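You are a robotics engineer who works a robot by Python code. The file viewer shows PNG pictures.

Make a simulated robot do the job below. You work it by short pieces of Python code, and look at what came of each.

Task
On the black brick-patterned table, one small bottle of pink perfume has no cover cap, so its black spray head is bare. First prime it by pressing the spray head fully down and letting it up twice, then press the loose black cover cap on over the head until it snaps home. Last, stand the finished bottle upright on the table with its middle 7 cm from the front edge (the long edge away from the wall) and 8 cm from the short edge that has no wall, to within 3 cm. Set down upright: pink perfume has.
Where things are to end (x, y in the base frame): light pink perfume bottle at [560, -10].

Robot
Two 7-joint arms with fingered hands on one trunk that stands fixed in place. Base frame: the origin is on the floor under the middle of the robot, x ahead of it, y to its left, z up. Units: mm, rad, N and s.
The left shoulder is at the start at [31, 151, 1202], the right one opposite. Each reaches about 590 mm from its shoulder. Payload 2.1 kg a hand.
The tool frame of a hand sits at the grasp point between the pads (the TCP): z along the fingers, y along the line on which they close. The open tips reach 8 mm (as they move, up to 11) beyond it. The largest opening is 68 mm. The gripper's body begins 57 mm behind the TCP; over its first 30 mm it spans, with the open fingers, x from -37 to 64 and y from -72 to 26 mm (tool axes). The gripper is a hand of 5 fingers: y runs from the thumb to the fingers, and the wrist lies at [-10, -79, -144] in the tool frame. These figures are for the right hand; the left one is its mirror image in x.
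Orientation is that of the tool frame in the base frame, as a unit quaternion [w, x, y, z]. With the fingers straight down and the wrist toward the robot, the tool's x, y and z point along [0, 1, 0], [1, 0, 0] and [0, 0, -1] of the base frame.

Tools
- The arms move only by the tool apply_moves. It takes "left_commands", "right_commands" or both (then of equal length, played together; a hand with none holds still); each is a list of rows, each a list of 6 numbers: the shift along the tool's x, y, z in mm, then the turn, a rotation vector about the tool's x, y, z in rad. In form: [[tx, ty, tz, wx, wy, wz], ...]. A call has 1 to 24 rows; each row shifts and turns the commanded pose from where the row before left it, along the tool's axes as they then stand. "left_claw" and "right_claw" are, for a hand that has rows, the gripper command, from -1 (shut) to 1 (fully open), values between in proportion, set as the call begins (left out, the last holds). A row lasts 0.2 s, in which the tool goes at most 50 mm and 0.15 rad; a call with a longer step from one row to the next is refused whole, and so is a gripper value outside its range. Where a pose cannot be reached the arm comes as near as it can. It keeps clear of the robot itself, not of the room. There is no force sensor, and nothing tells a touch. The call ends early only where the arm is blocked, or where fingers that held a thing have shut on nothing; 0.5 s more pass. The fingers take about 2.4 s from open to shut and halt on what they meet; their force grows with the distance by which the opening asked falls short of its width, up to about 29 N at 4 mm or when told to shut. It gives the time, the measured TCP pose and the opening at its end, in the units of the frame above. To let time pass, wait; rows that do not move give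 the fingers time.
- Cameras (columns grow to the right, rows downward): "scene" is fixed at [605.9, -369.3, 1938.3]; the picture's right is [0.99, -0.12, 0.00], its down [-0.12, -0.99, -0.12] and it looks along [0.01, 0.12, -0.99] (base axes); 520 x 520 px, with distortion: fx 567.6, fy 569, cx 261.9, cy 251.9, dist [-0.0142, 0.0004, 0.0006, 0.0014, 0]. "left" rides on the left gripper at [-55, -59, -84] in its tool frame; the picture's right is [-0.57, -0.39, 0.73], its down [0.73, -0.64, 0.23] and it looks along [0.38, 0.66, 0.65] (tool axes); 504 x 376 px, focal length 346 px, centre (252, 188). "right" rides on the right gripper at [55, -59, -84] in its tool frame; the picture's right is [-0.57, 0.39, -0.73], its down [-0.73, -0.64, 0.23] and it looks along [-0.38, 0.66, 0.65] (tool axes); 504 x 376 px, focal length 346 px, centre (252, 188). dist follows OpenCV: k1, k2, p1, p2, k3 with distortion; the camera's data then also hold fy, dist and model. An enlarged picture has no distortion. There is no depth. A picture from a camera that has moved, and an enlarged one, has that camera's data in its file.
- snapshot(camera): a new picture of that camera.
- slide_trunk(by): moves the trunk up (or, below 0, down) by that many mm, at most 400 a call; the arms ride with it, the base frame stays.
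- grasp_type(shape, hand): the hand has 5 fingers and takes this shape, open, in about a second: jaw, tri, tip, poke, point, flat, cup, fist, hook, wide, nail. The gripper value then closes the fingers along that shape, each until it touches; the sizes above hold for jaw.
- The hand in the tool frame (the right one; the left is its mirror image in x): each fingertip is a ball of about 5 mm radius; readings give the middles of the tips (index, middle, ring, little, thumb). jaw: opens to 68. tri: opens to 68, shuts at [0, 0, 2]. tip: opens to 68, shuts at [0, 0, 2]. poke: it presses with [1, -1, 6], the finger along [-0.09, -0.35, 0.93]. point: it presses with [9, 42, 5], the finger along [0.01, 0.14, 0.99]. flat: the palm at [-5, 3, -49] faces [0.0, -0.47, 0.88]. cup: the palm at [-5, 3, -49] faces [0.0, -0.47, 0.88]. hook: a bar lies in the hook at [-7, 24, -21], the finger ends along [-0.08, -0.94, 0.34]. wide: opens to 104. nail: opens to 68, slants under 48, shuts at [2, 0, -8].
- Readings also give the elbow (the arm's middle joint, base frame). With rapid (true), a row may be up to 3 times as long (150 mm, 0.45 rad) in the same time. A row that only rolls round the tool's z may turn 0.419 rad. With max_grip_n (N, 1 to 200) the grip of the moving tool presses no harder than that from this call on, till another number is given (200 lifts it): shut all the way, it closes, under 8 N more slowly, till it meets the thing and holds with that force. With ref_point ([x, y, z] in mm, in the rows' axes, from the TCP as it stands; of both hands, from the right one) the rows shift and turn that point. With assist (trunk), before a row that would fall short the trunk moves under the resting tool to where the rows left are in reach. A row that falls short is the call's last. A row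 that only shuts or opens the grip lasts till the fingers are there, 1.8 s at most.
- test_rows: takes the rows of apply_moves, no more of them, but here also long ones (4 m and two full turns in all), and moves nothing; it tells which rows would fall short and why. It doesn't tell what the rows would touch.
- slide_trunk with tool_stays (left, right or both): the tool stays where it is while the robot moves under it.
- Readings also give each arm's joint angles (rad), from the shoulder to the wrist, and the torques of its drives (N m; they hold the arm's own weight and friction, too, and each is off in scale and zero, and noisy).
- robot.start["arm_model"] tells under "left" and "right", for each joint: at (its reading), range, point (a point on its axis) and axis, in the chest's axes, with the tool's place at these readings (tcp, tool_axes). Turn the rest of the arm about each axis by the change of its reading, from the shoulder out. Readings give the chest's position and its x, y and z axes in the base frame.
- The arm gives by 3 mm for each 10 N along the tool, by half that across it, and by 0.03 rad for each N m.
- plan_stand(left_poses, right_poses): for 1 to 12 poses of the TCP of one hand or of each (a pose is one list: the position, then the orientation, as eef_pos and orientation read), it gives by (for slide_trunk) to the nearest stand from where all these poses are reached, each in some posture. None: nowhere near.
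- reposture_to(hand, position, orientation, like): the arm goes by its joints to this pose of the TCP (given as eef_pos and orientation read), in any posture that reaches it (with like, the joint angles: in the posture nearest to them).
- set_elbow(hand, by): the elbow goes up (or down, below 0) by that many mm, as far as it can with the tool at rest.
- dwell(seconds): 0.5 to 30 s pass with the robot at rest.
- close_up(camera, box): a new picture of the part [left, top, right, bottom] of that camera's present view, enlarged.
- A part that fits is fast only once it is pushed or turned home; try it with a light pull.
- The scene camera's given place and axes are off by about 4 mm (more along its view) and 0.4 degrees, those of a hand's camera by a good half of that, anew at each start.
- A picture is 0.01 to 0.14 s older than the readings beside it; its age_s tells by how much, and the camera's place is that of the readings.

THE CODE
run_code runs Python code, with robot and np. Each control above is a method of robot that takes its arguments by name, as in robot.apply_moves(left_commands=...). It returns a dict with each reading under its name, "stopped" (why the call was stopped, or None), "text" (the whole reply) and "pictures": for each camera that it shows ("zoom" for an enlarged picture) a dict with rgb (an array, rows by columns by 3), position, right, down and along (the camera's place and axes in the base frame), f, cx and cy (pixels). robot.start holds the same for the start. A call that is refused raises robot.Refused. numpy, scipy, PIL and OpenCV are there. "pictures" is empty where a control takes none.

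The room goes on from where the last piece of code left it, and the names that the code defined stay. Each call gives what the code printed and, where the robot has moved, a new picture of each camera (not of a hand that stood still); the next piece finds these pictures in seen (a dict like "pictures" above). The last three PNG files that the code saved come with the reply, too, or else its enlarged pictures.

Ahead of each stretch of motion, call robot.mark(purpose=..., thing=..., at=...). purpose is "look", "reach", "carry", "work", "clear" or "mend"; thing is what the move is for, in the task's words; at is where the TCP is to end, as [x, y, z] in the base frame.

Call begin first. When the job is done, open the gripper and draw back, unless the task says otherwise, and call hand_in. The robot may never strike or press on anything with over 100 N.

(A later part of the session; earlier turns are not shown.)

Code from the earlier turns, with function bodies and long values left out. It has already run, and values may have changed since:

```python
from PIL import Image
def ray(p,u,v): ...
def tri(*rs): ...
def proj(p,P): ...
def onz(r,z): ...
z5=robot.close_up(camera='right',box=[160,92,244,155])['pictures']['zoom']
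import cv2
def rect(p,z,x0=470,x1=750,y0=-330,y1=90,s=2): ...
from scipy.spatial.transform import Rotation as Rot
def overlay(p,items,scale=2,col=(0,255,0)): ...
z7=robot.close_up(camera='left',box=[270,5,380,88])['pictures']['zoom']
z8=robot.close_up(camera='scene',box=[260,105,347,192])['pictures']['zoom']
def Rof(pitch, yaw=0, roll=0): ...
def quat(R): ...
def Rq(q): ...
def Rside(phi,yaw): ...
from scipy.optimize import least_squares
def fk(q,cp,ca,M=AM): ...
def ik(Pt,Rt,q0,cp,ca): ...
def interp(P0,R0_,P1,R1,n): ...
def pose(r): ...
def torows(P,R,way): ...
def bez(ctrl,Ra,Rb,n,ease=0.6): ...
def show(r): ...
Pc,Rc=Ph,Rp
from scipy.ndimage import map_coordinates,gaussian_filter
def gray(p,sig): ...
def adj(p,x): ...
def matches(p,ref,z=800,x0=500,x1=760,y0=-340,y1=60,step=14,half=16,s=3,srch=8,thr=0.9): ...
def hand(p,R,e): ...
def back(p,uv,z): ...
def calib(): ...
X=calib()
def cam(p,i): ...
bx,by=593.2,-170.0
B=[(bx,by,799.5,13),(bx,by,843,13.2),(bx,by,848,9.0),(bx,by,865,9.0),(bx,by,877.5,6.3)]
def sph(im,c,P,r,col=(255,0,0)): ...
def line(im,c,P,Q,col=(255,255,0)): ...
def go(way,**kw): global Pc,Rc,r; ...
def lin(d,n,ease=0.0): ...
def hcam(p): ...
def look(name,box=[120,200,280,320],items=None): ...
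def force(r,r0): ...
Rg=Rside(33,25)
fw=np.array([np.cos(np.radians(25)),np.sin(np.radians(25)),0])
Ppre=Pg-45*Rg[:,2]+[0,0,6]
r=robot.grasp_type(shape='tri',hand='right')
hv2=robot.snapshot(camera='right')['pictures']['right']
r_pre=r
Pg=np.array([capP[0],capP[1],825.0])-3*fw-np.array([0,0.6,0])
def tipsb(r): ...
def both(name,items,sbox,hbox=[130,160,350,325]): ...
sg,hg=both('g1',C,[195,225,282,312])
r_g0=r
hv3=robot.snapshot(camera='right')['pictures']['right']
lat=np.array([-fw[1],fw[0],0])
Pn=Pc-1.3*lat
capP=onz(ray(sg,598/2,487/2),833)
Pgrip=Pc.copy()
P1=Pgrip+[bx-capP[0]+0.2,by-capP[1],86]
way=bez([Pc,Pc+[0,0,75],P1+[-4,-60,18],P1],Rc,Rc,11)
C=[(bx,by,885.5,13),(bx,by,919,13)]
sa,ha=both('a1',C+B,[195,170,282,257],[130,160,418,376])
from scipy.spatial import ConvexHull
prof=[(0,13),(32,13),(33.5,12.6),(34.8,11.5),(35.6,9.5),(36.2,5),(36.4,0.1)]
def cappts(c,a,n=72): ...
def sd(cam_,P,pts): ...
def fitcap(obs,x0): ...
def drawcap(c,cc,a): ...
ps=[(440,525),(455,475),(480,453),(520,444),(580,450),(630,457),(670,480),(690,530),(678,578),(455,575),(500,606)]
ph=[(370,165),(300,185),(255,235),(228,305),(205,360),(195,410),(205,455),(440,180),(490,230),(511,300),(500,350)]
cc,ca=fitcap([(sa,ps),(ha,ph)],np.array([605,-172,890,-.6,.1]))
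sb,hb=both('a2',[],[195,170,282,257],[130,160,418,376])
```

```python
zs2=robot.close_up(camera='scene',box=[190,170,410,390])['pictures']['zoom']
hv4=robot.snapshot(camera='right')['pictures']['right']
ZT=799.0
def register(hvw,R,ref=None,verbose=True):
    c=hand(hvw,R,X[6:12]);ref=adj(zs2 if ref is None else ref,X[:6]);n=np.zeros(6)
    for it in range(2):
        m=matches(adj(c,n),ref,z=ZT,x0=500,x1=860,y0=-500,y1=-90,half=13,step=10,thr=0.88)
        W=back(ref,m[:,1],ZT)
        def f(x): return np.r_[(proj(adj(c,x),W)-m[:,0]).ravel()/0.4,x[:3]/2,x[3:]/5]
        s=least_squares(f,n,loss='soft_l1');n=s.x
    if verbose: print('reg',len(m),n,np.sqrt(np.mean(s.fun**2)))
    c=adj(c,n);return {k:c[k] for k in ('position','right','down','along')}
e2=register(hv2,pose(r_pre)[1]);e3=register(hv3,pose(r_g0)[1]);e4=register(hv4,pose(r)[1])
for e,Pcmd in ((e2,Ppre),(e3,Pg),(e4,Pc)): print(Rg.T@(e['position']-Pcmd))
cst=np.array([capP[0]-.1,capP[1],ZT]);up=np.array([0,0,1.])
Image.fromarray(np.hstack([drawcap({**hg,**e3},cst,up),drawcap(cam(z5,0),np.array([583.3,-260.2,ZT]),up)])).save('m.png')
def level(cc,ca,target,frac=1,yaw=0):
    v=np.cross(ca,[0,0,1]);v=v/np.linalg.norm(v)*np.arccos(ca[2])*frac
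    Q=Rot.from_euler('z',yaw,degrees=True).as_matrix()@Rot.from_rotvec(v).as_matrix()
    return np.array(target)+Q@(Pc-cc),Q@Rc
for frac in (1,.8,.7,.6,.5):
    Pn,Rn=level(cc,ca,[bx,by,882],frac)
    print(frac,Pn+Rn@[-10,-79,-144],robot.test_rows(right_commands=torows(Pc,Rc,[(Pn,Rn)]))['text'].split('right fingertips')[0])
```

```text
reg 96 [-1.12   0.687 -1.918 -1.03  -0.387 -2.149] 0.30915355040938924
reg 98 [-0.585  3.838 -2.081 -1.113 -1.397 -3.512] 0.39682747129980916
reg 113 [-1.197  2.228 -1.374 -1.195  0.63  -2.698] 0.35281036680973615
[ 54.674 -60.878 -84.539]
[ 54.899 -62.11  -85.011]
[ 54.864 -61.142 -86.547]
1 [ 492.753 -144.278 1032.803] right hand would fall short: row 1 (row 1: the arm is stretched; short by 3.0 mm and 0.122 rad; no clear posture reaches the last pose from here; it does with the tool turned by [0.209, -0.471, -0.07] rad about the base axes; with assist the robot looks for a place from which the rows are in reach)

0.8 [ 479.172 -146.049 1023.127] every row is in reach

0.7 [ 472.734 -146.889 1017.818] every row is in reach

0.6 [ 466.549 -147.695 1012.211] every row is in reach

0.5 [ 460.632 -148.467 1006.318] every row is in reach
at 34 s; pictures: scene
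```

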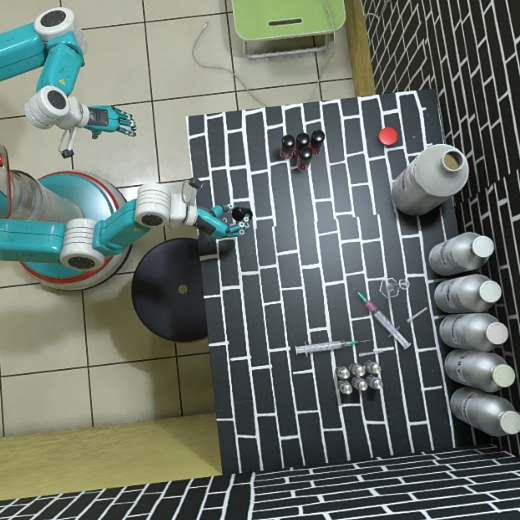

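View /workdir/runs/start0/m.png

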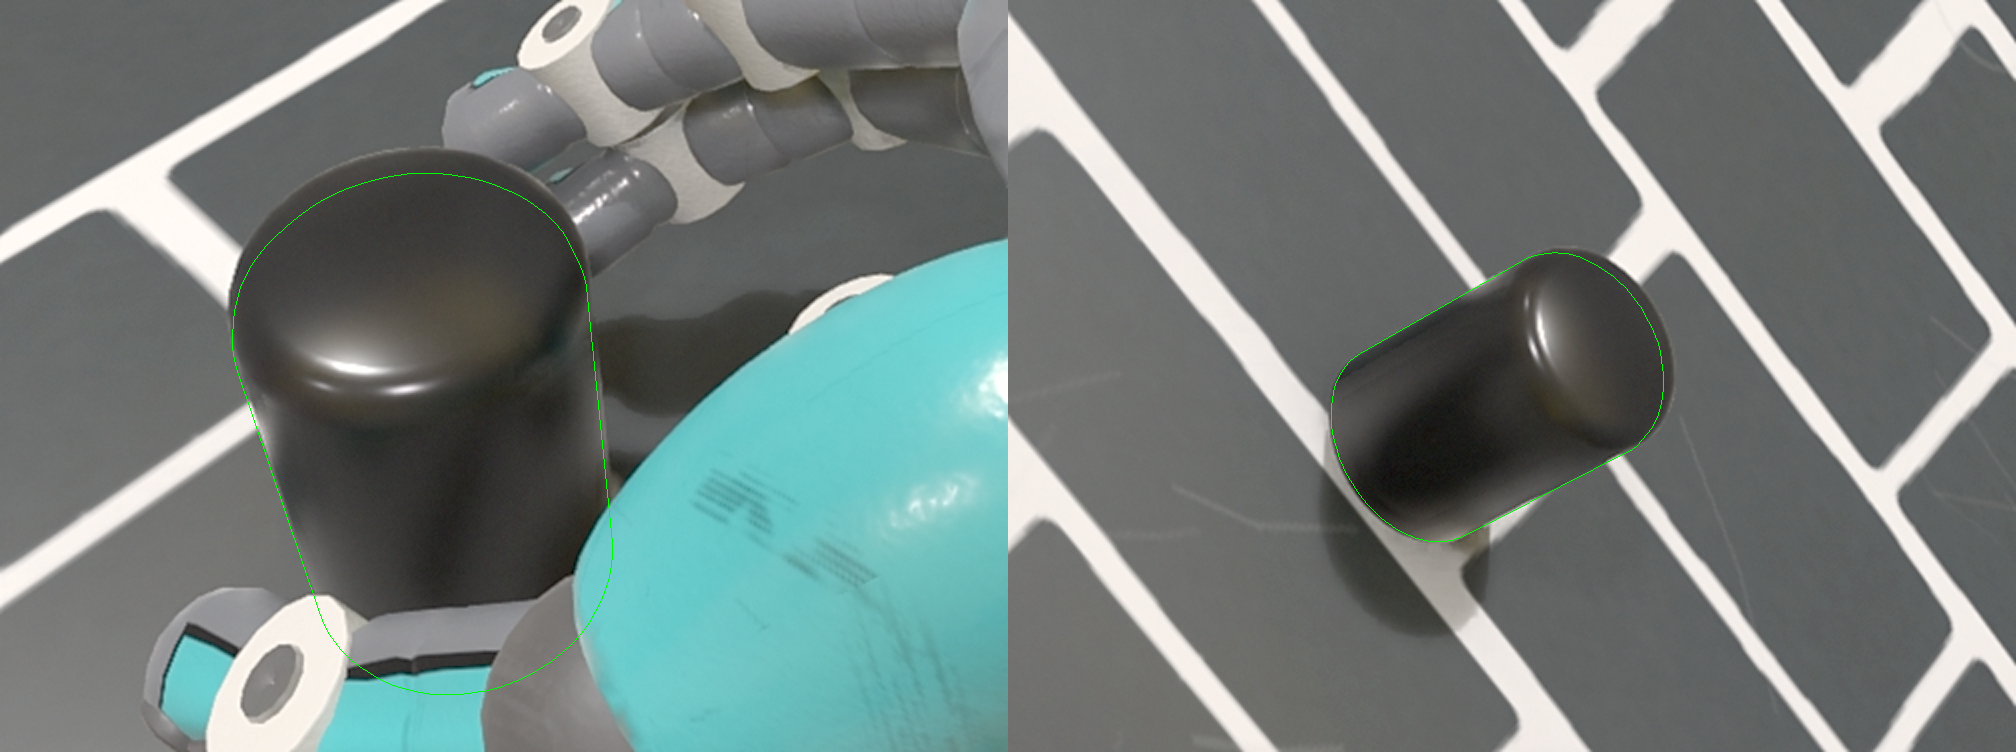

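```python
prof=[(0,12.9),(34.3,12.9),(35.8,12.55),(37.1,11.5),(37.9,9.5),(38.5,5),(38.7,0.1)]
hb={**hb,**e4}
cc,ca=fitcap([(sb,ps),(hb,ph)],np.array([605,-172,890,-.6,.1]))
print(cc,ca,np.degrees(np.arccos(ca[2])),'tool',Rc.T@(cc-Pc),Rc.T@ca)
for frac in (1,.9,.85,.8,.7):
    Pn,Rn=level(cc,ca,[bx,by,882],frac)
    q,e=ik(Pn,Rn,np.array(r['right_joint angles']),np.array(r['chest position']),r['chest axes'])
    print(frac,Pn+Rn@[-10,-79,-144],q,e,robot.test_rows(right_commands=torows(Pc,Rc,[(Pn,Rn)]))['text'].split('right fingertips')[0])
print(fk(r['right_joint angles'],np.array(r['chest position']),r['chest axes'])[::2])
```

```text
res [-0.16  0.18  0.15 -0.08  0.   -0.15  0.07  0.2  -0.02 -0.44 -0.67 -0.04
 -0.23 -0.41 -0.41 -0.14  0.06  0.35  0.56  0.3   0.07 -0.26]
[ 599.662 -170.861  884.888] [-0.428 -0.077  0.9  ] 25.788532783360345 tool [-16.499   2.988  22.537] [ 0.526 -0.111 -0.843]
1 [ 491.286 -143.078 1034.93 ] [ 1.94   0.047 -0.546  0.241  0.189 -1.26   1.448] 16.058838787494473 right hand would fall short: row 1 (row 1: the arm is stretched; short by 2.0 mm and 0.122 rad; no clear posture reaches the last pose from here; it does with the tool turned by [0.209, -0.471, -0.052] rad about the base axes; with assist the robot looks for a place from which the rows are in reach)

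0.9 [ 484.61  -144.285 1030.478] [ 1.932  0.041 -0.462  0.241  0.109 -1.235  1.452] 10.003153312960649 right hand would fall short: row 1 (row 1: the arm is stretched; short by 2.0 mm and 0.07 rad; no clear posture reaches the last pose from here; it does with the tool turned by [0.209, -0.471, -0.052] rad about the base axes; with assist the robot looks for a place from which the rows are in reach)

0.85 [ 481.348 -144.875 1028.139] [ 1.928  0.038 -0.421  0.241  0.07  -1.222  1.455] 6.986573202948245 every row is in reach

0.8 [ 478.138 -145.455 1025.726] [ 1.924  0.035 -0.383  0.242  0.034 -1.208  1.457] 3.9787555569051114 every row is in reach

0.7 [ 471.883 -146.587 1020.682] [ 1.82   0.069 -0.348  0.457  0.005 -1.285  1.471] 0.012643190674412084 every row is in reach

(array([ 583.202, -169.38 ,  915.236]), array([[  64.71 ,  -90.198,  915.367],
       [  64.703, -149.299,  915.449],
       [ 125.024, -162.828,  893.577],
       [ 275.387, -186.517,  864.797],
       [ 338.743, -180.713,  892.292],
       [ 435.337, -151.714,  985.167],
       [ 482.737, -165.832,  961.267]]))
at 34 s; pictures: scene
```

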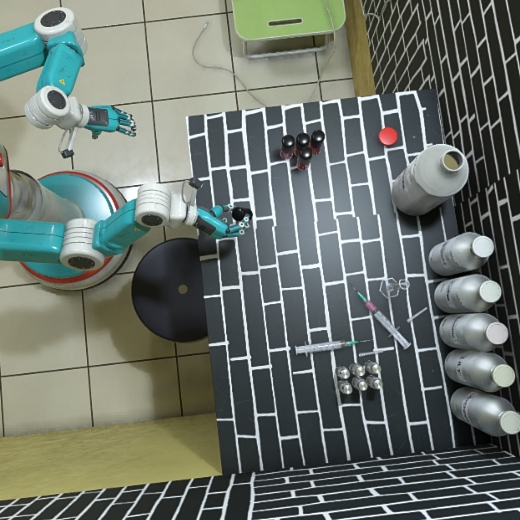

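```python
def arc(cc,ca,pts,frac,yaw=0):
    n=len(pts);out=[]
    for i,p in enumerate(pts):
        s=(i+1)/n;t=0.5*s+0.5*(3*s*s-2*s**3);out.append(level(cc,ca,p,frac*t,yaw*t))
    return out
tgt=np.array([bx,by,883.5])
pts=[w[0] for w in bez([cc,cc+[0,0,6],tgt],Rc,Rc,7,0)]
way=arc(cc,ca,pts,0.78,10)
print(robot.test_rows(right_commands=torows(Pc,Rc,way))['text'])
robot.mark(purpose='mend',thing='loose black cover cap',at=[float(v) for v in way[-1][0]])
cct,cat=Rc.T@(cc-Pc),Rc.T@ca
go(way)
def observe(name,sbox=[195,170,282,257],hbox=[130,160,418,376]):
    s=adj(robot.close_up(camera='scene',box=sbox)['pictures']['zoom'],X[:6]);h=robot.close_up(camera='right',box=hbox)['pictures']['zoom']
    e=register(robot.snapshot(camera='right')['pictures']['right'],pose(r)[1]);h={**h,**e}
    print('cam in cmd tool',Rc.T@(e['position']-Pc))
    for c,n in ((s,'s'),(h,'h')):
        im=overlay(c,B);uv=(proj(c,cappts(Pc+Rc@cct,Rc@cat))+.5)*2-.5;H=ConvexHull(uv)
        cv2.polylines(im,[uv[H.vertices].round().astype(np.int32)],True,(255,0,0),1);Image.fromarray(im).save(name+n+'.png')
    return s,h
B=[(bx,by,799.5,12.8),(bx,by,842,13),(bx,by,848,9.0),(bx,by,865,9.0),(bx,by,877.3,6.3)]
s5,h5=observe('a3')
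```

```text
every row is in reach
right fingertips at the last pose, as now bent (base frame): [[604.0, -174.0, 914.0], [598.0, -182.0, 906.0], [559.0, -190.0, 937.0], [551.0, -194.0, 935.0], [580.0, -159.0, 909.0]]
t 35.6 stopped None pos [594.7, -169.9, 913.8] q [-0.135, 0.908, 0.265, 0.295] w 15.0 
 tips [[6.1, 12.0, 1.9], [-6.2, 13.9, 3.2], [-16.0, -1.9, -44.0], [-24.0, -4.5, -47.1], [-0.2, -15.1, 2.0]] 
 j [1.895, 0.091, -0.335, 0.34, 0.15, -1.218, 1.243] tq [5.74, 0.03, 0.41, 2.16, -0.1, 0.17, 0.09] chest [49.3, 0.1, 918.4]
  []
  cmd [ 592.381 -169.913  911.578] err [2.319 0.013 2.222] [ 0.002 -0.     0.002]
reg 104 [-1.242  1.454 -0.349  0.202 -0.599 -1.477] 0.3280887568165062
cam in cmd tool [ 57.218 -59.109 -86.581]
at 36 s; pictures: scene, right, a3s.png, a3h.png
```

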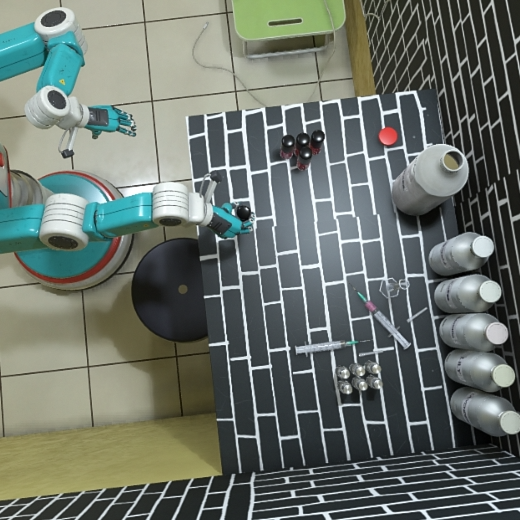

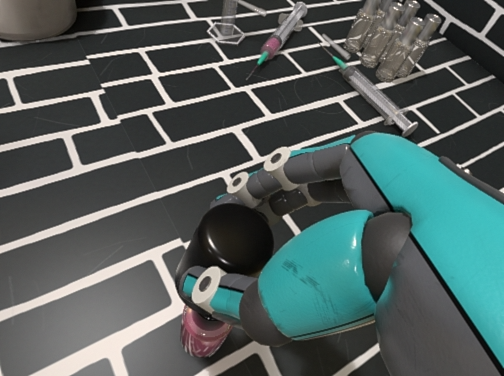

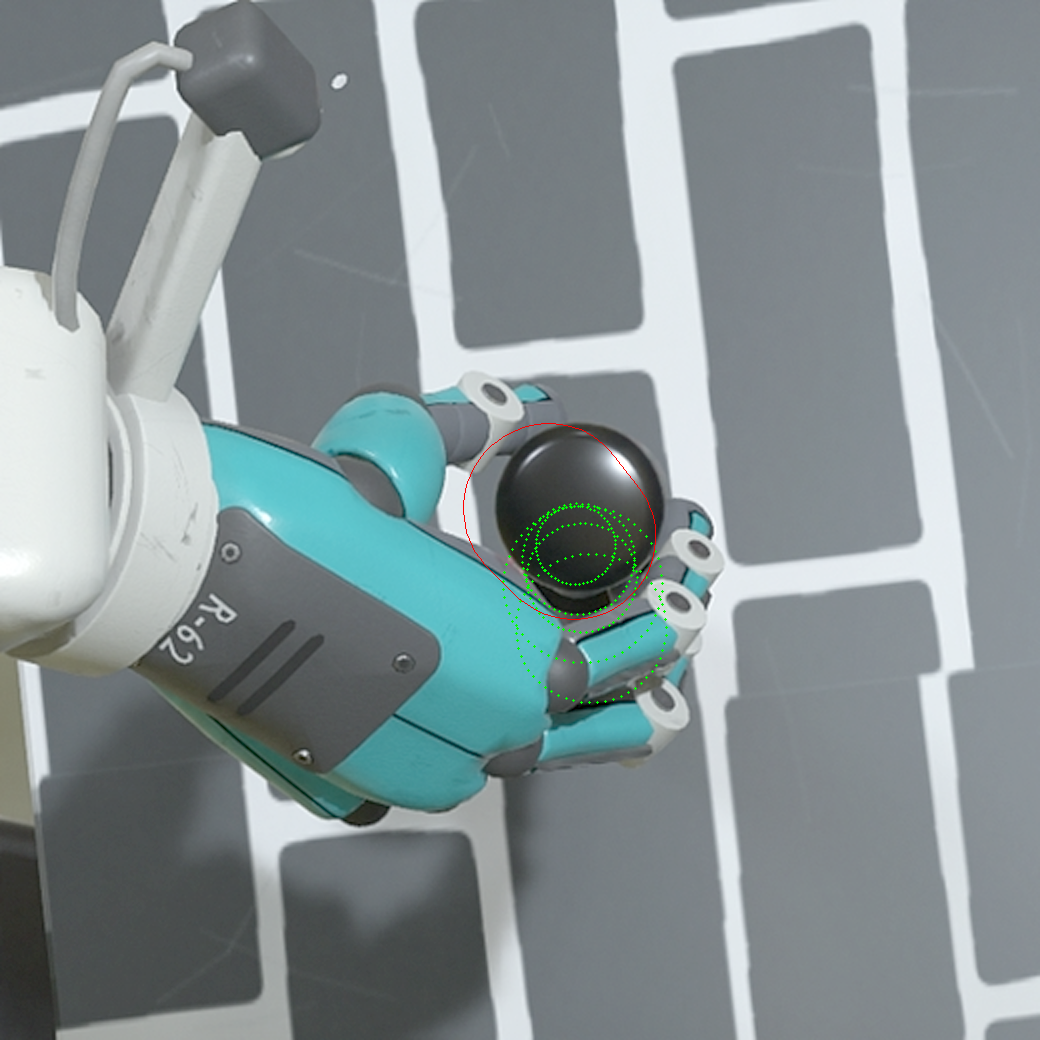

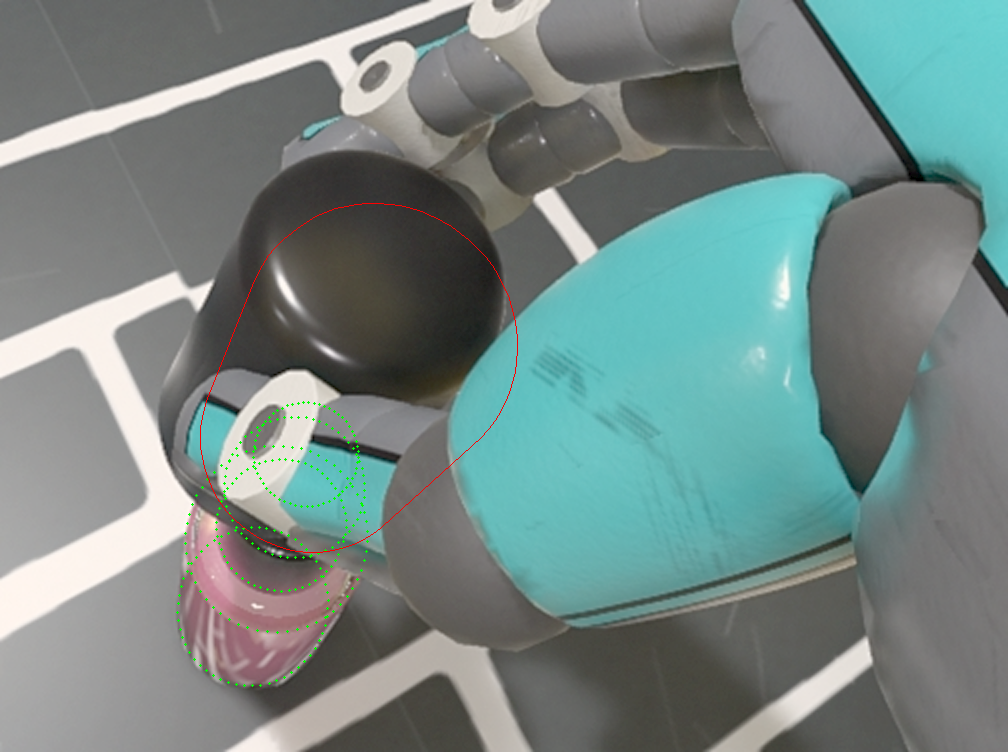

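```python
r=robot.dwell(seconds=1.5);show(r)
s6,h6=observe('a4')
```

```text
t 37.1 stopped None pos [594.7, -170.1, 913.6] q [-0.134, 0.908, 0.264, 0.295] w 15.7 
 tips [[6.1, 12.0, 1.9], [-6.2, 13.9, 3.2], [-16.0, -1.9, -44.0], [-24.0, -4.5, -47.1], [0.6, -15.0, 2.3]] 
 j [1.894, 0.091, -0.335, 0.344, 0.15, -1.22, 1.244] tq [6.0, -0.04, 0.45, 1.96, -0.08, 0.25, 0.04] chest [49.4, 0.1, 918.4]
  []
reg 102 [-1.029  1.328 -0.436  0.361 -0.499 -1.676] 0.3222028588531381
cam in cmd tool [ 57.101 -58.784 -86.342]
at 37 s; pictures: scene, a4s.png, a4h.png
```

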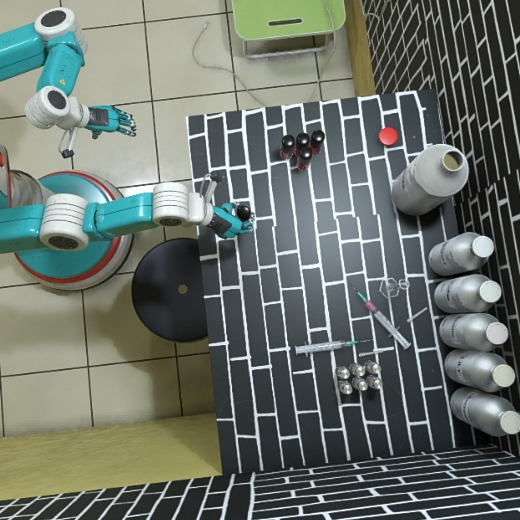

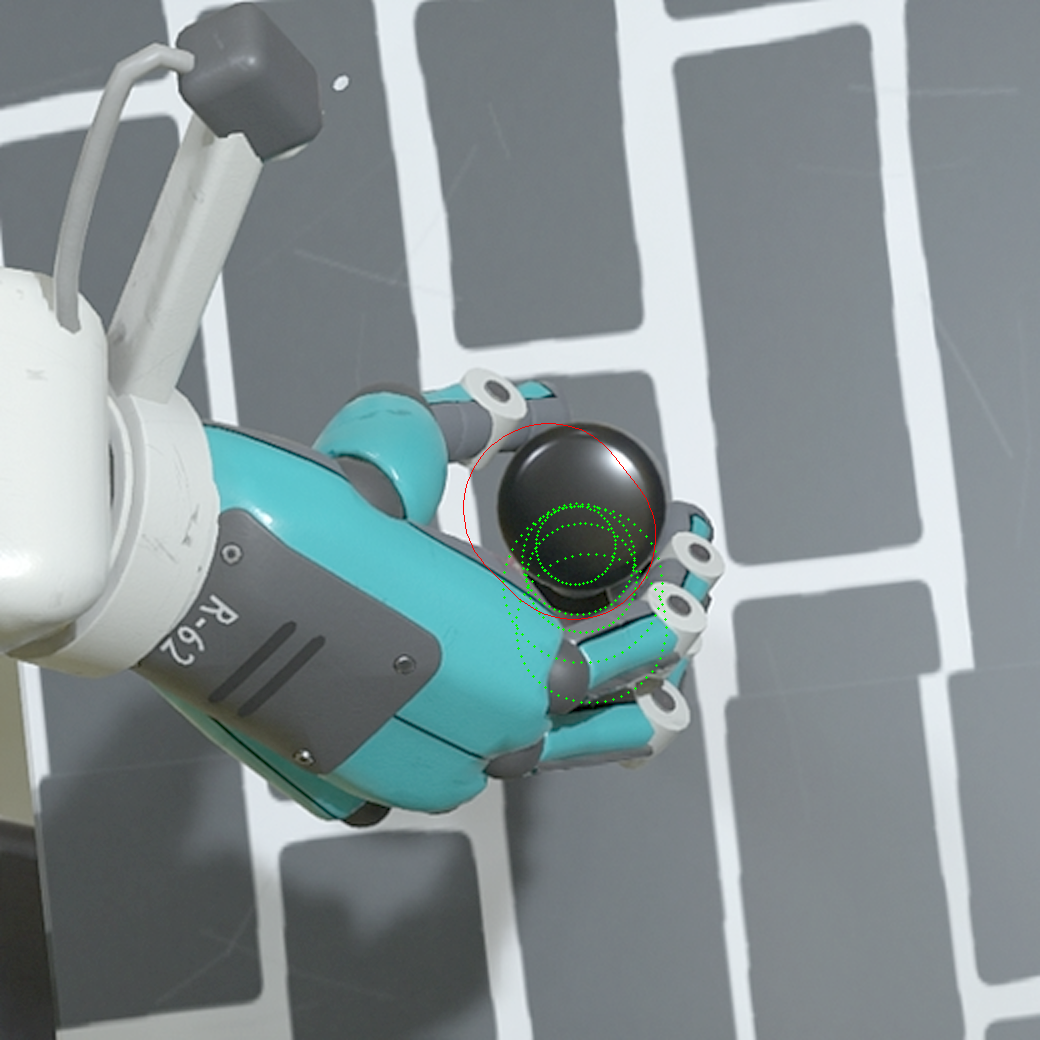

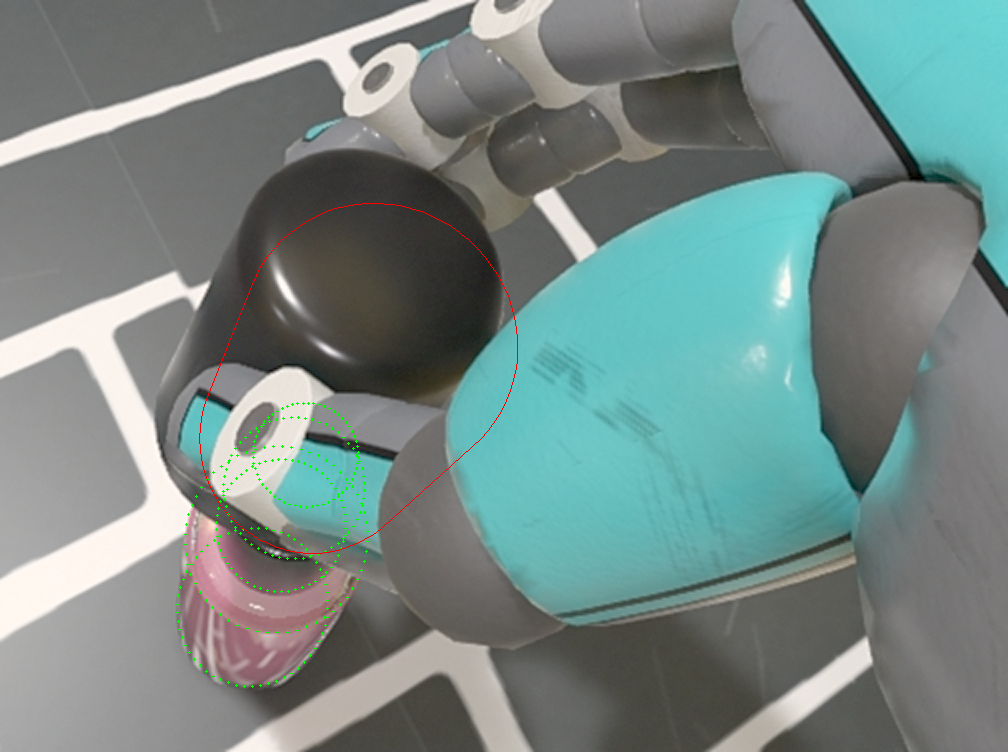

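```python
def refine(c,pts,cen,w=7):
    g=cv2.resize(c['rgb'],None,fx=2,fy=2,interpolation=cv2.INTER_CUBIC).astype(float).mean(2);g=gaussian_filter(g,1.0);out=[]
    for p in np.array(pts,float):
        a,b=np.array(cen,float);t=np.clip((p-a)@(b-a)/((b-a)@(b-a)),0,1);n=p-(a+t*(b-a));n/=np.linalg.norm(n)
        s=np.arange(-w,w+.1,.25);v=map_coordinates(g,[(p[1]+s*n[1]),(p[0]+s*n[0])],order=3);d=np.gradient(v);out.append(p+n*s[d.argmax()])
    return np.array(out)
ps=refine(s6,[(499,505),(503,535),(505,475),(590,422),(620,431),(645,452),(660,478),(665,500),(560,587),(585,590),(610,584)],[(582,505),(583,506)])
ph=refine(h6,[(445,185),(490,237),(503,285),(275,178),(250,208),(228,250),(205,297),(185,338),(168,375),(157,420),(165,465),(185,497)],[(370,280),(275,425)])
print(ps,ph)
cc,ca=fitcap([(s6,ps),(h6,ph)],np.array([597,-168,886,-.05,.0]))
print(cc,ca,np.degrees(np.arccos(ca[2])),'tool',Rc.T@(cc-Pc),Rc.T@ca)
h7={**robot.close_up(camera='right',box=[140,195,320,330])['pictures']['zoom'],**{k:h6[k] for k in ('position','right','down','along')}}
Image.fromarray(drawcap(h7,cc,ca)).save('a5h.png');Image.fromarray(np.hstack([cv2.resize(im[380:680,440:740],None,fx=3,fy=3) for im in (drawcap(s6,cc,ca),overlay(s6,[]))])).save('a5s.png')
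```

```text
[[496.75  505.   ]
 [501.831 535.444]
 [503.369 474.365]
 [589.928 422.747]
 [619.886 431.222]
 [645.566 451.507]
 [660.47  477.829]
 [671.981 499.489]
 [559.795 587.721]
 [585.    590.   ]
 [610.245 584.709]] [[449.338 179.506]
 [489.529 237.169]
 [501.251 284.934]
 [272.444 175.256]
 [247.491 206.356]
 [226.118 248.767]
 [203.327 295.904]
 [185.209 338.137]
 [167.774 374.894]
 [153.503 419.852]
 [164.53  465.171]
 [184.805 497.156]]
res [-0.06 -0.05 -0.12 -0.09 -0.16 -0.29 -0.38  0.72 -0.12 -0.19 -0.21  0.45
 -0.02 -0.12 -0.15 -0.22 -0.05  0.04 -0.12 -0.09  0.32  0.17  0.18]
[ 595.658 -165.658  887.027] [-0.011 -0.195  0.981] 11.263746356957585 tool [-10.93    0.473  22.625] [ 0.509  0.069 -0.858]
at 37 s; pictures: a5h.png, a5s.png
```

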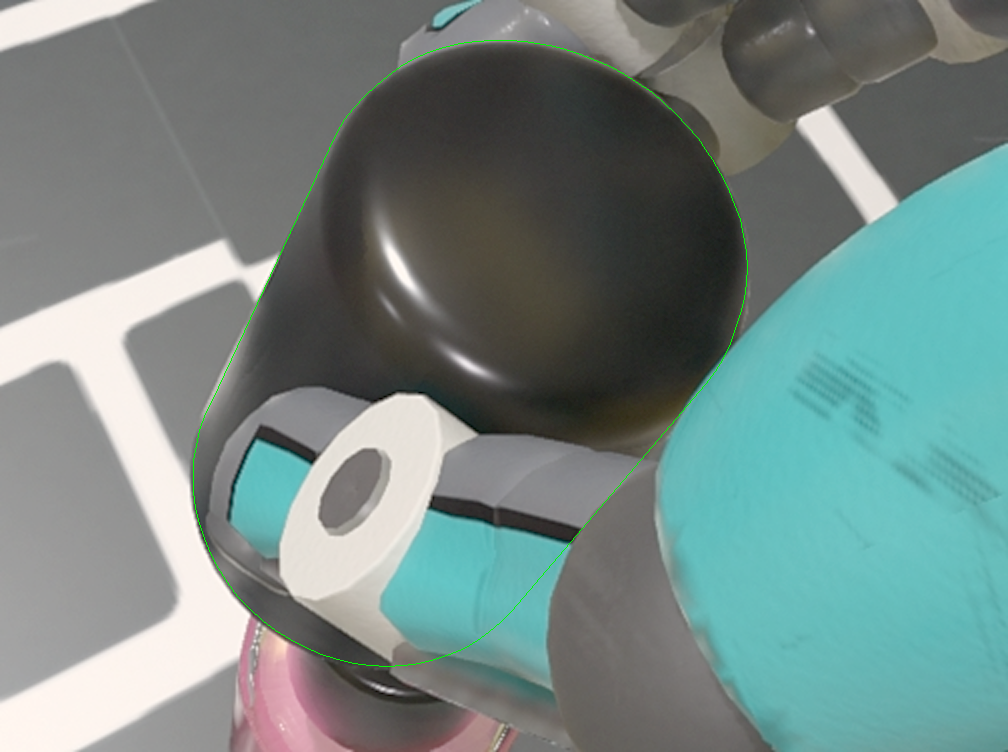

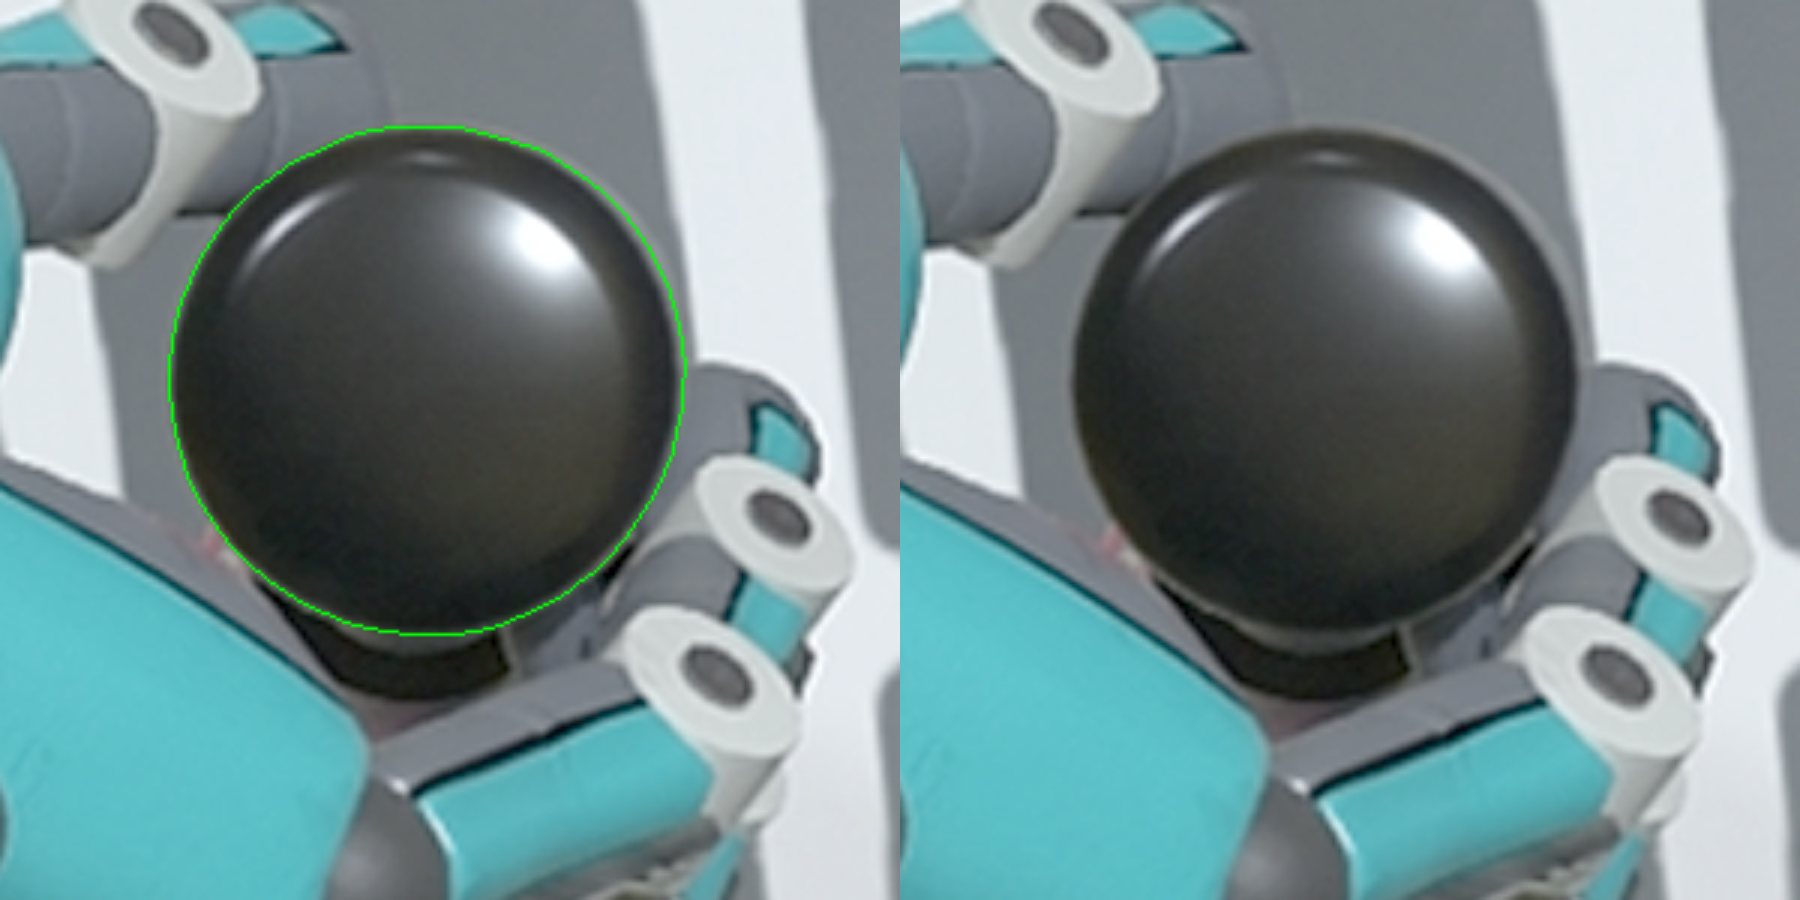

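```python
ca=np.array([-0.02,-0.198,0.98]);ca/=np.linalg.norm(ca);cc=cc+[0.2,0.1,0]
cct,cat=Rc.T@(cc-Pc),Rc.T@ca
pts=[w[0] for w in bez([cc,[bx,by,882]],Rc,Rc,5,0.5)]
way=arc(cc,ca,pts,1.0,12)
print(way[-1][0]+way[-1][1]@[-10,-79,-144],Pc+Rc@[-10,-79,-144])
t=robot.test_rows(right_commands=torows(Pc,Rc,way))['text'];print(t)
if t.startswith('every'):
    robot.mark(purpose='mend',thing='loose black cover cap',at=[float(v) for v in way[-1][0]])
    go(way)
    s7,h7=observe('a6')
```

```text
[ 471.519 -168.135 1020.995] [ 474.414 -166.255 1026.24 ]
every row is in reach
right fingertips at the last pose, as now bent (base frame): [[603.0, -173.0, 910.0], [598.0, -182.0, 903.0], [562.0, -192.0, 937.0], [555.0, -197.0, 936.0], [580.0, -158.0, 905.0]]
t 38.6 stopped None pos [591.4, -169.4, 908.6] q [-0.075, 0.884, 0.387, 0.251] w 15.7 
 tips [[6.1, 12.0, 1.9], [-6.2, 13.9, 3.2], [-16.0, -1.9, -44.0], [-24.0, -4.5, -47.1], [0.6, -15.0, 2.3]] 
 j [1.789, 0.136, -0.349, 0.56, 0.187, -1.271, 0.976] tq [6.4, -0.01, 0.56, 1.35, -0.06, 0.29, 0.09] chest [49.4, 0.0, 918.4]
  []
  cmd [ 590.164 -170.033  906.992] err [1.236 0.633 1.608] [0.004 0.003 0.005]
reg 86 [-1.775  0.543 -0.149 -0.925 -0.38  -0.181] 0.3733663005162287
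cam in cmd tool [ 56.237 -58.376 -87.14 ]
at 39 s; pictures: scene, right, a6s.png, a6h.png
```

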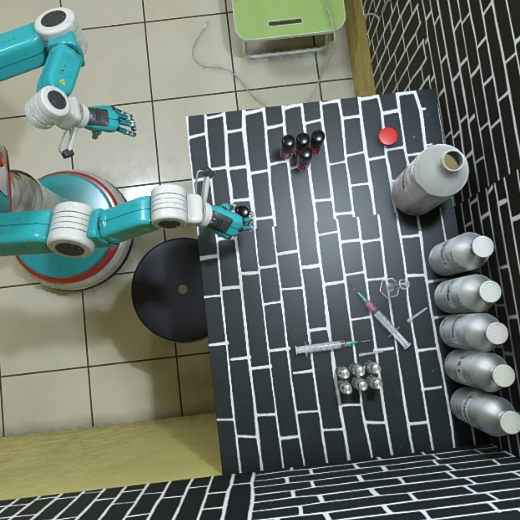

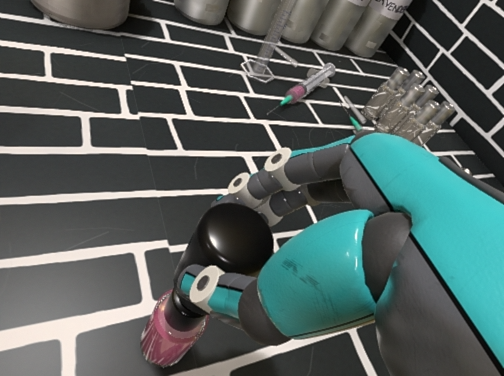

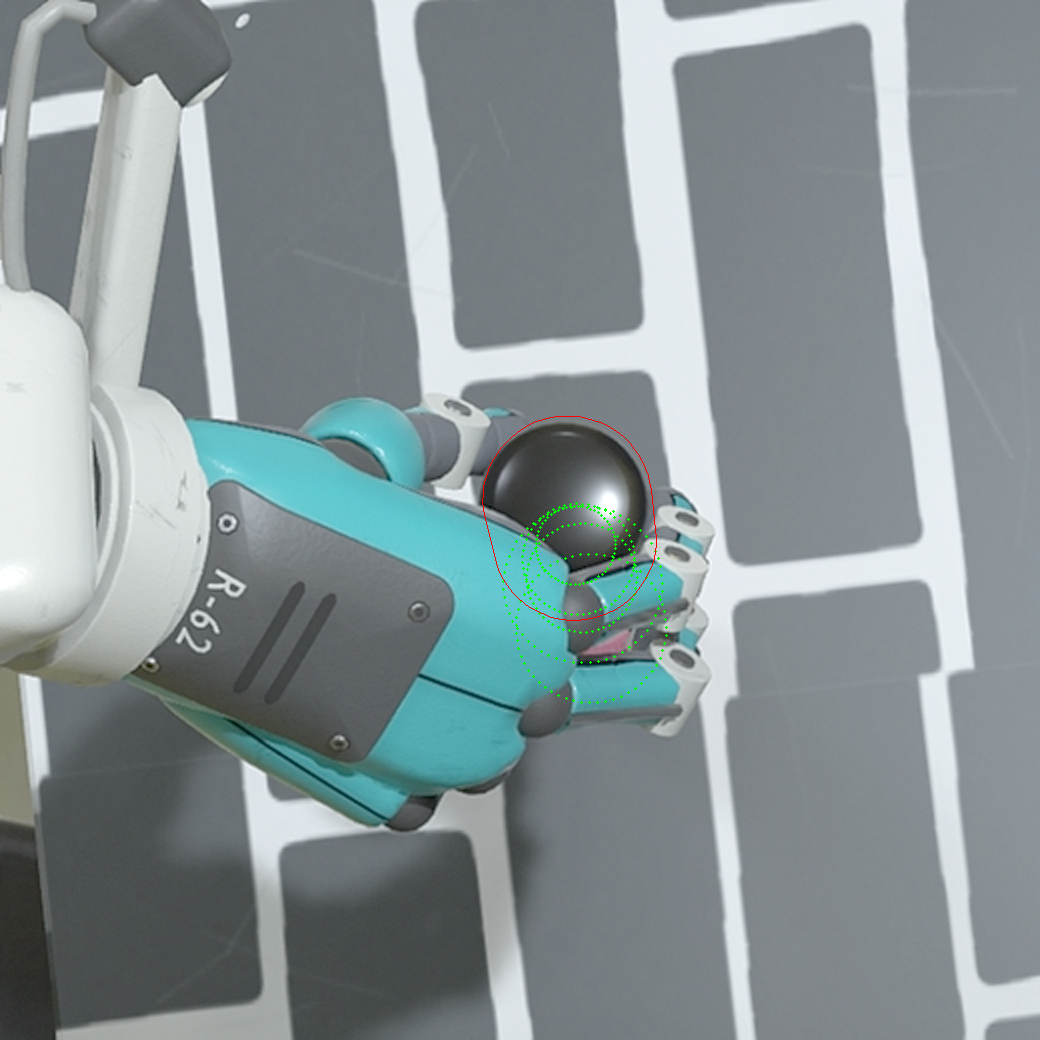

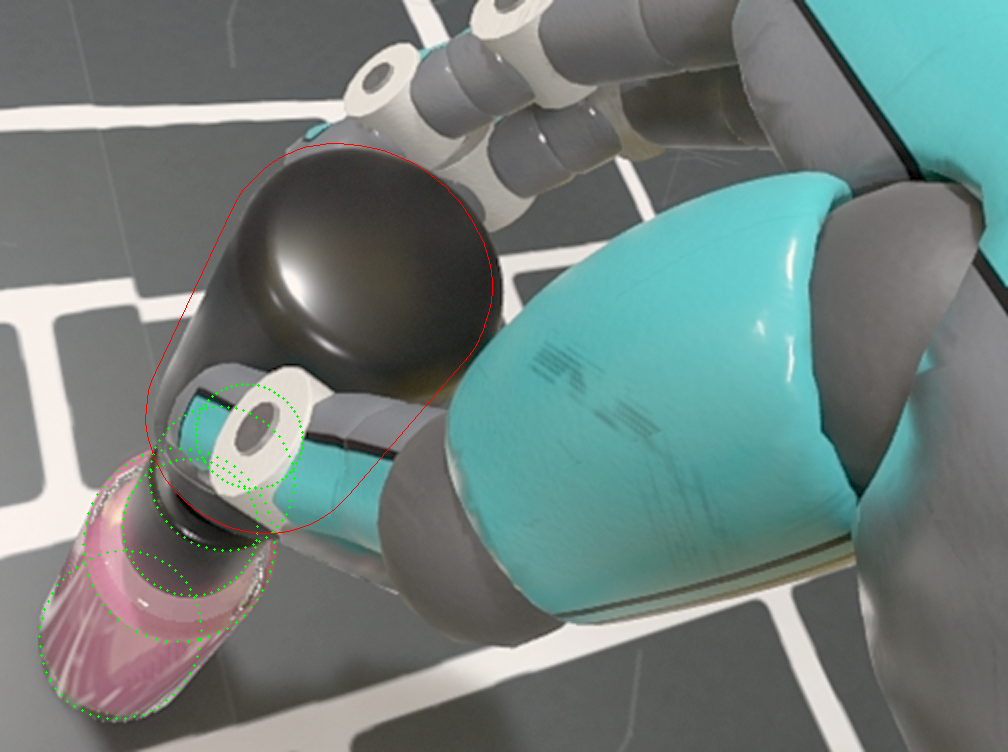

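```python
def Rcam(c): return np.array([c['right'],c['down'],c['along']]).T
ccam=np.linalg.solve(Rcam(h6),cc-h6['position']);acam=np.linalg.solve(Rcam(h6),ca)
def capnow(h): return h['position']+Rcam(h)@ccam,Rcam(h)@acam
c_,a_=capnow(h7);print(c_,a_,'scene top',onz(ray(s7,566/2,505/2),c_[2]+34))
d=np.array([bx,by,867.5])-c_;print(d)
robot.mark(purpose='carry',thing='loose black cover cap',at=[float(v) for v in Pc+d])
go([(Pc+[d[0]*s,d[1]*s,d[2]*t],Rc) for s,t in ((.6,.15),(1,.38),(1,.62),(1,.85),(1,1))])
r_free=r
s8,h8=observe('a7');print(capnow(h8))
```

```text
[ 592.501 -170.85   882.117] [ 0.003 -0.001  1.   ] scene top [ 593.026 -171.034  916.117]
[  0.699   0.85  -14.617]
t 40.6 stopped None pos [590.8, -168.1, 893.4] q [-0.075, 0.885, 0.386, 0.251] w 15.7 
 tips [[6.1, 12.0, 1.9], [-6.2, 13.9, 3.2], [-16.0, -1.9, -44.0], [-24.0, -4.5, -47.1], [0.6, -15.0, 2.3]] 
 j [1.703, 0.155, -0.347, 0.672, 0.182, -1.293, 0.998] tq [5.64, 0.48, 0.67, 2.04, -0.07, 0.22, 0.07] chest [49.4, 0.0, 918.4]
  []
  cmd [ 590.864 -169.183  892.375] err [-0.064  1.083  1.025] [0.004 0.003 0.002]
reg 93 [-1.111  0.173 -0.9   -1.441 -1.159 -2.084] 0.36835400950718666
cam in cmd tool [ 55.363 -59.35  -87.22 ]
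(array([ 591.883, -169.863,  867.011]), array([ 0.003, -0.002,  1.   ]))
at 41 s; pictures: scene, right, a7s.png, a7h.png
```

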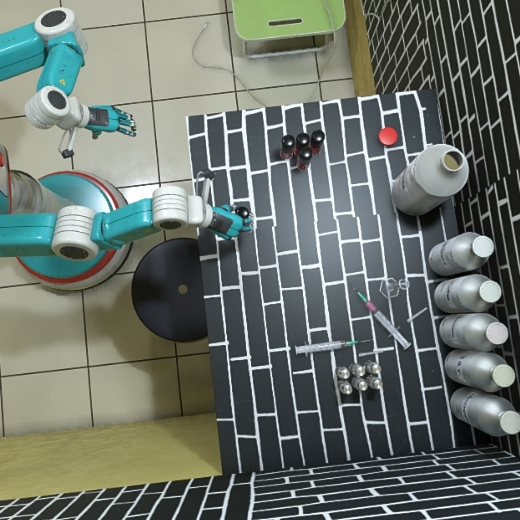

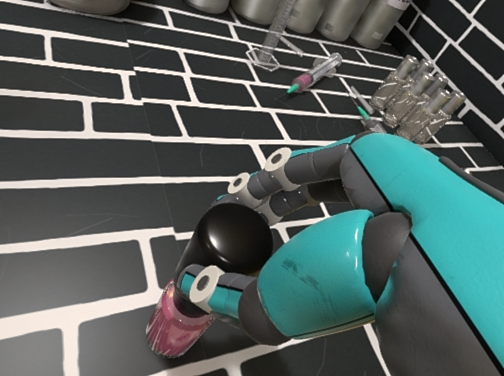

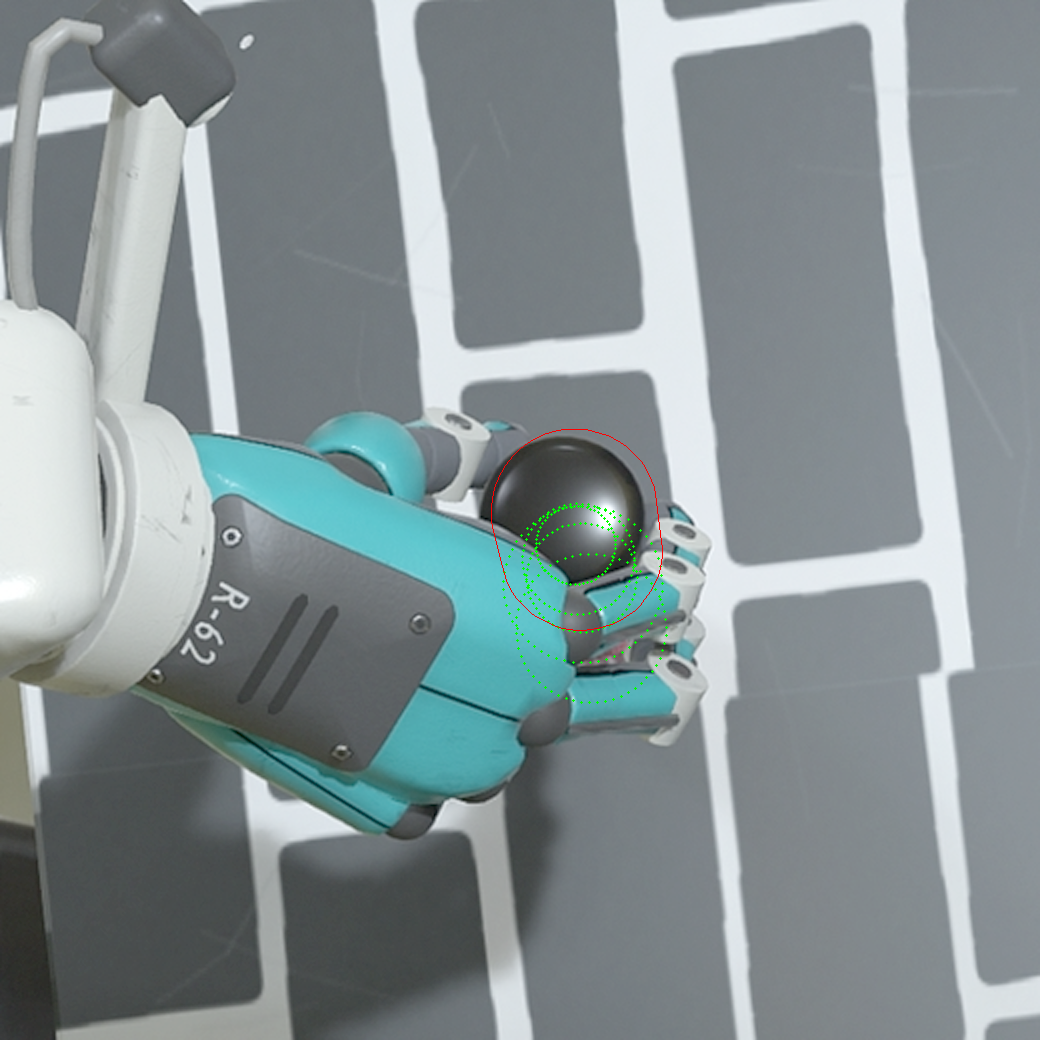

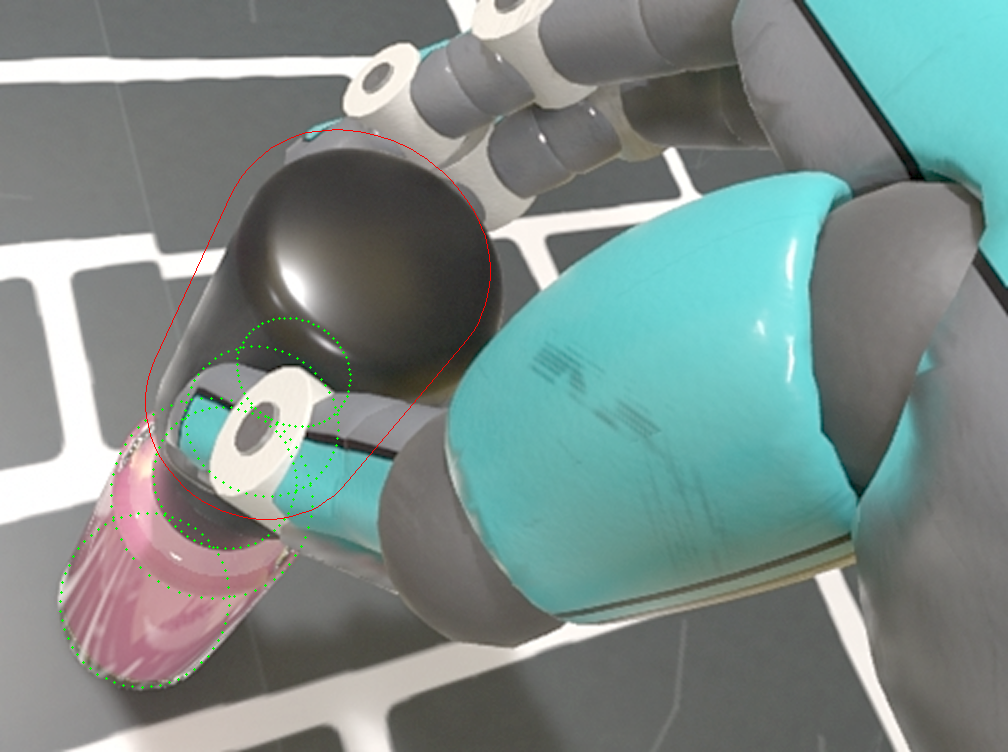

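```python
print('other capped top',tri(ray(adj(z8,X[:6]),336/2,431/2),ray(adj(z7,X[12:18]),440/2,385/2)))
robot.mark(purpose='work',thing='loose black cover cap',at=[float(v) for v in Pc+[1.8,0,-15]])
go([(Pc+d,Rc) for d in ([1.2,0,-1],[1.4,0,-4],[1.5,0,-7],[1.6,0,-10],[1.7,0,-13],[1.8,0,-15])]);print('F',force(r,r_free))
s9,h9=observe('a8');print(capnow(h9))
```

```text
other capped top (array([695.686, -36.68 , 879.038]), [np.float64(0.44162012404860057), np.float64(0.4416201240486)])
t 42.3 stopped None pos [590.7, -169.6, 882.3] q [-0.073, 0.884, 0.387, 0.253] w 9.7 
 tips [[6.1, 0.4, 0.0], [-5.4, 10.2, 2.2], [-16.0, -1.9, -44.0], [-24.0, -4.5, -47.1], [4.7, -4.9, -1.2]] 
 j [1.676, 0.19, -0.443, 0.696, 0.258, -1.265, 1.04] tq [1.46, -1.21, 0.12, -1.39, 0.53, -1.3, -0.12] chest [50.4, 0.4, 918.5]
  []
  cmd [ 592.664 -169.183  877.375] err [-1.964 -0.417  4.925] [ 0.002 -0.002  0.004]
F [ 3.288 -2.202 10.542]
reg 92 [-0.667  0.167 -0.439  0.91  -0.337 -2.197] 0.4015455004762237
cam in cmd tool [ 55.763 -60.698 -90.627]
(array([ 592.183, -170.251,  855.463]), array([-0.002,  0.002,  1.   ]))
at 42 s; pictures: scene, right, a8s.png, a8h.png
```

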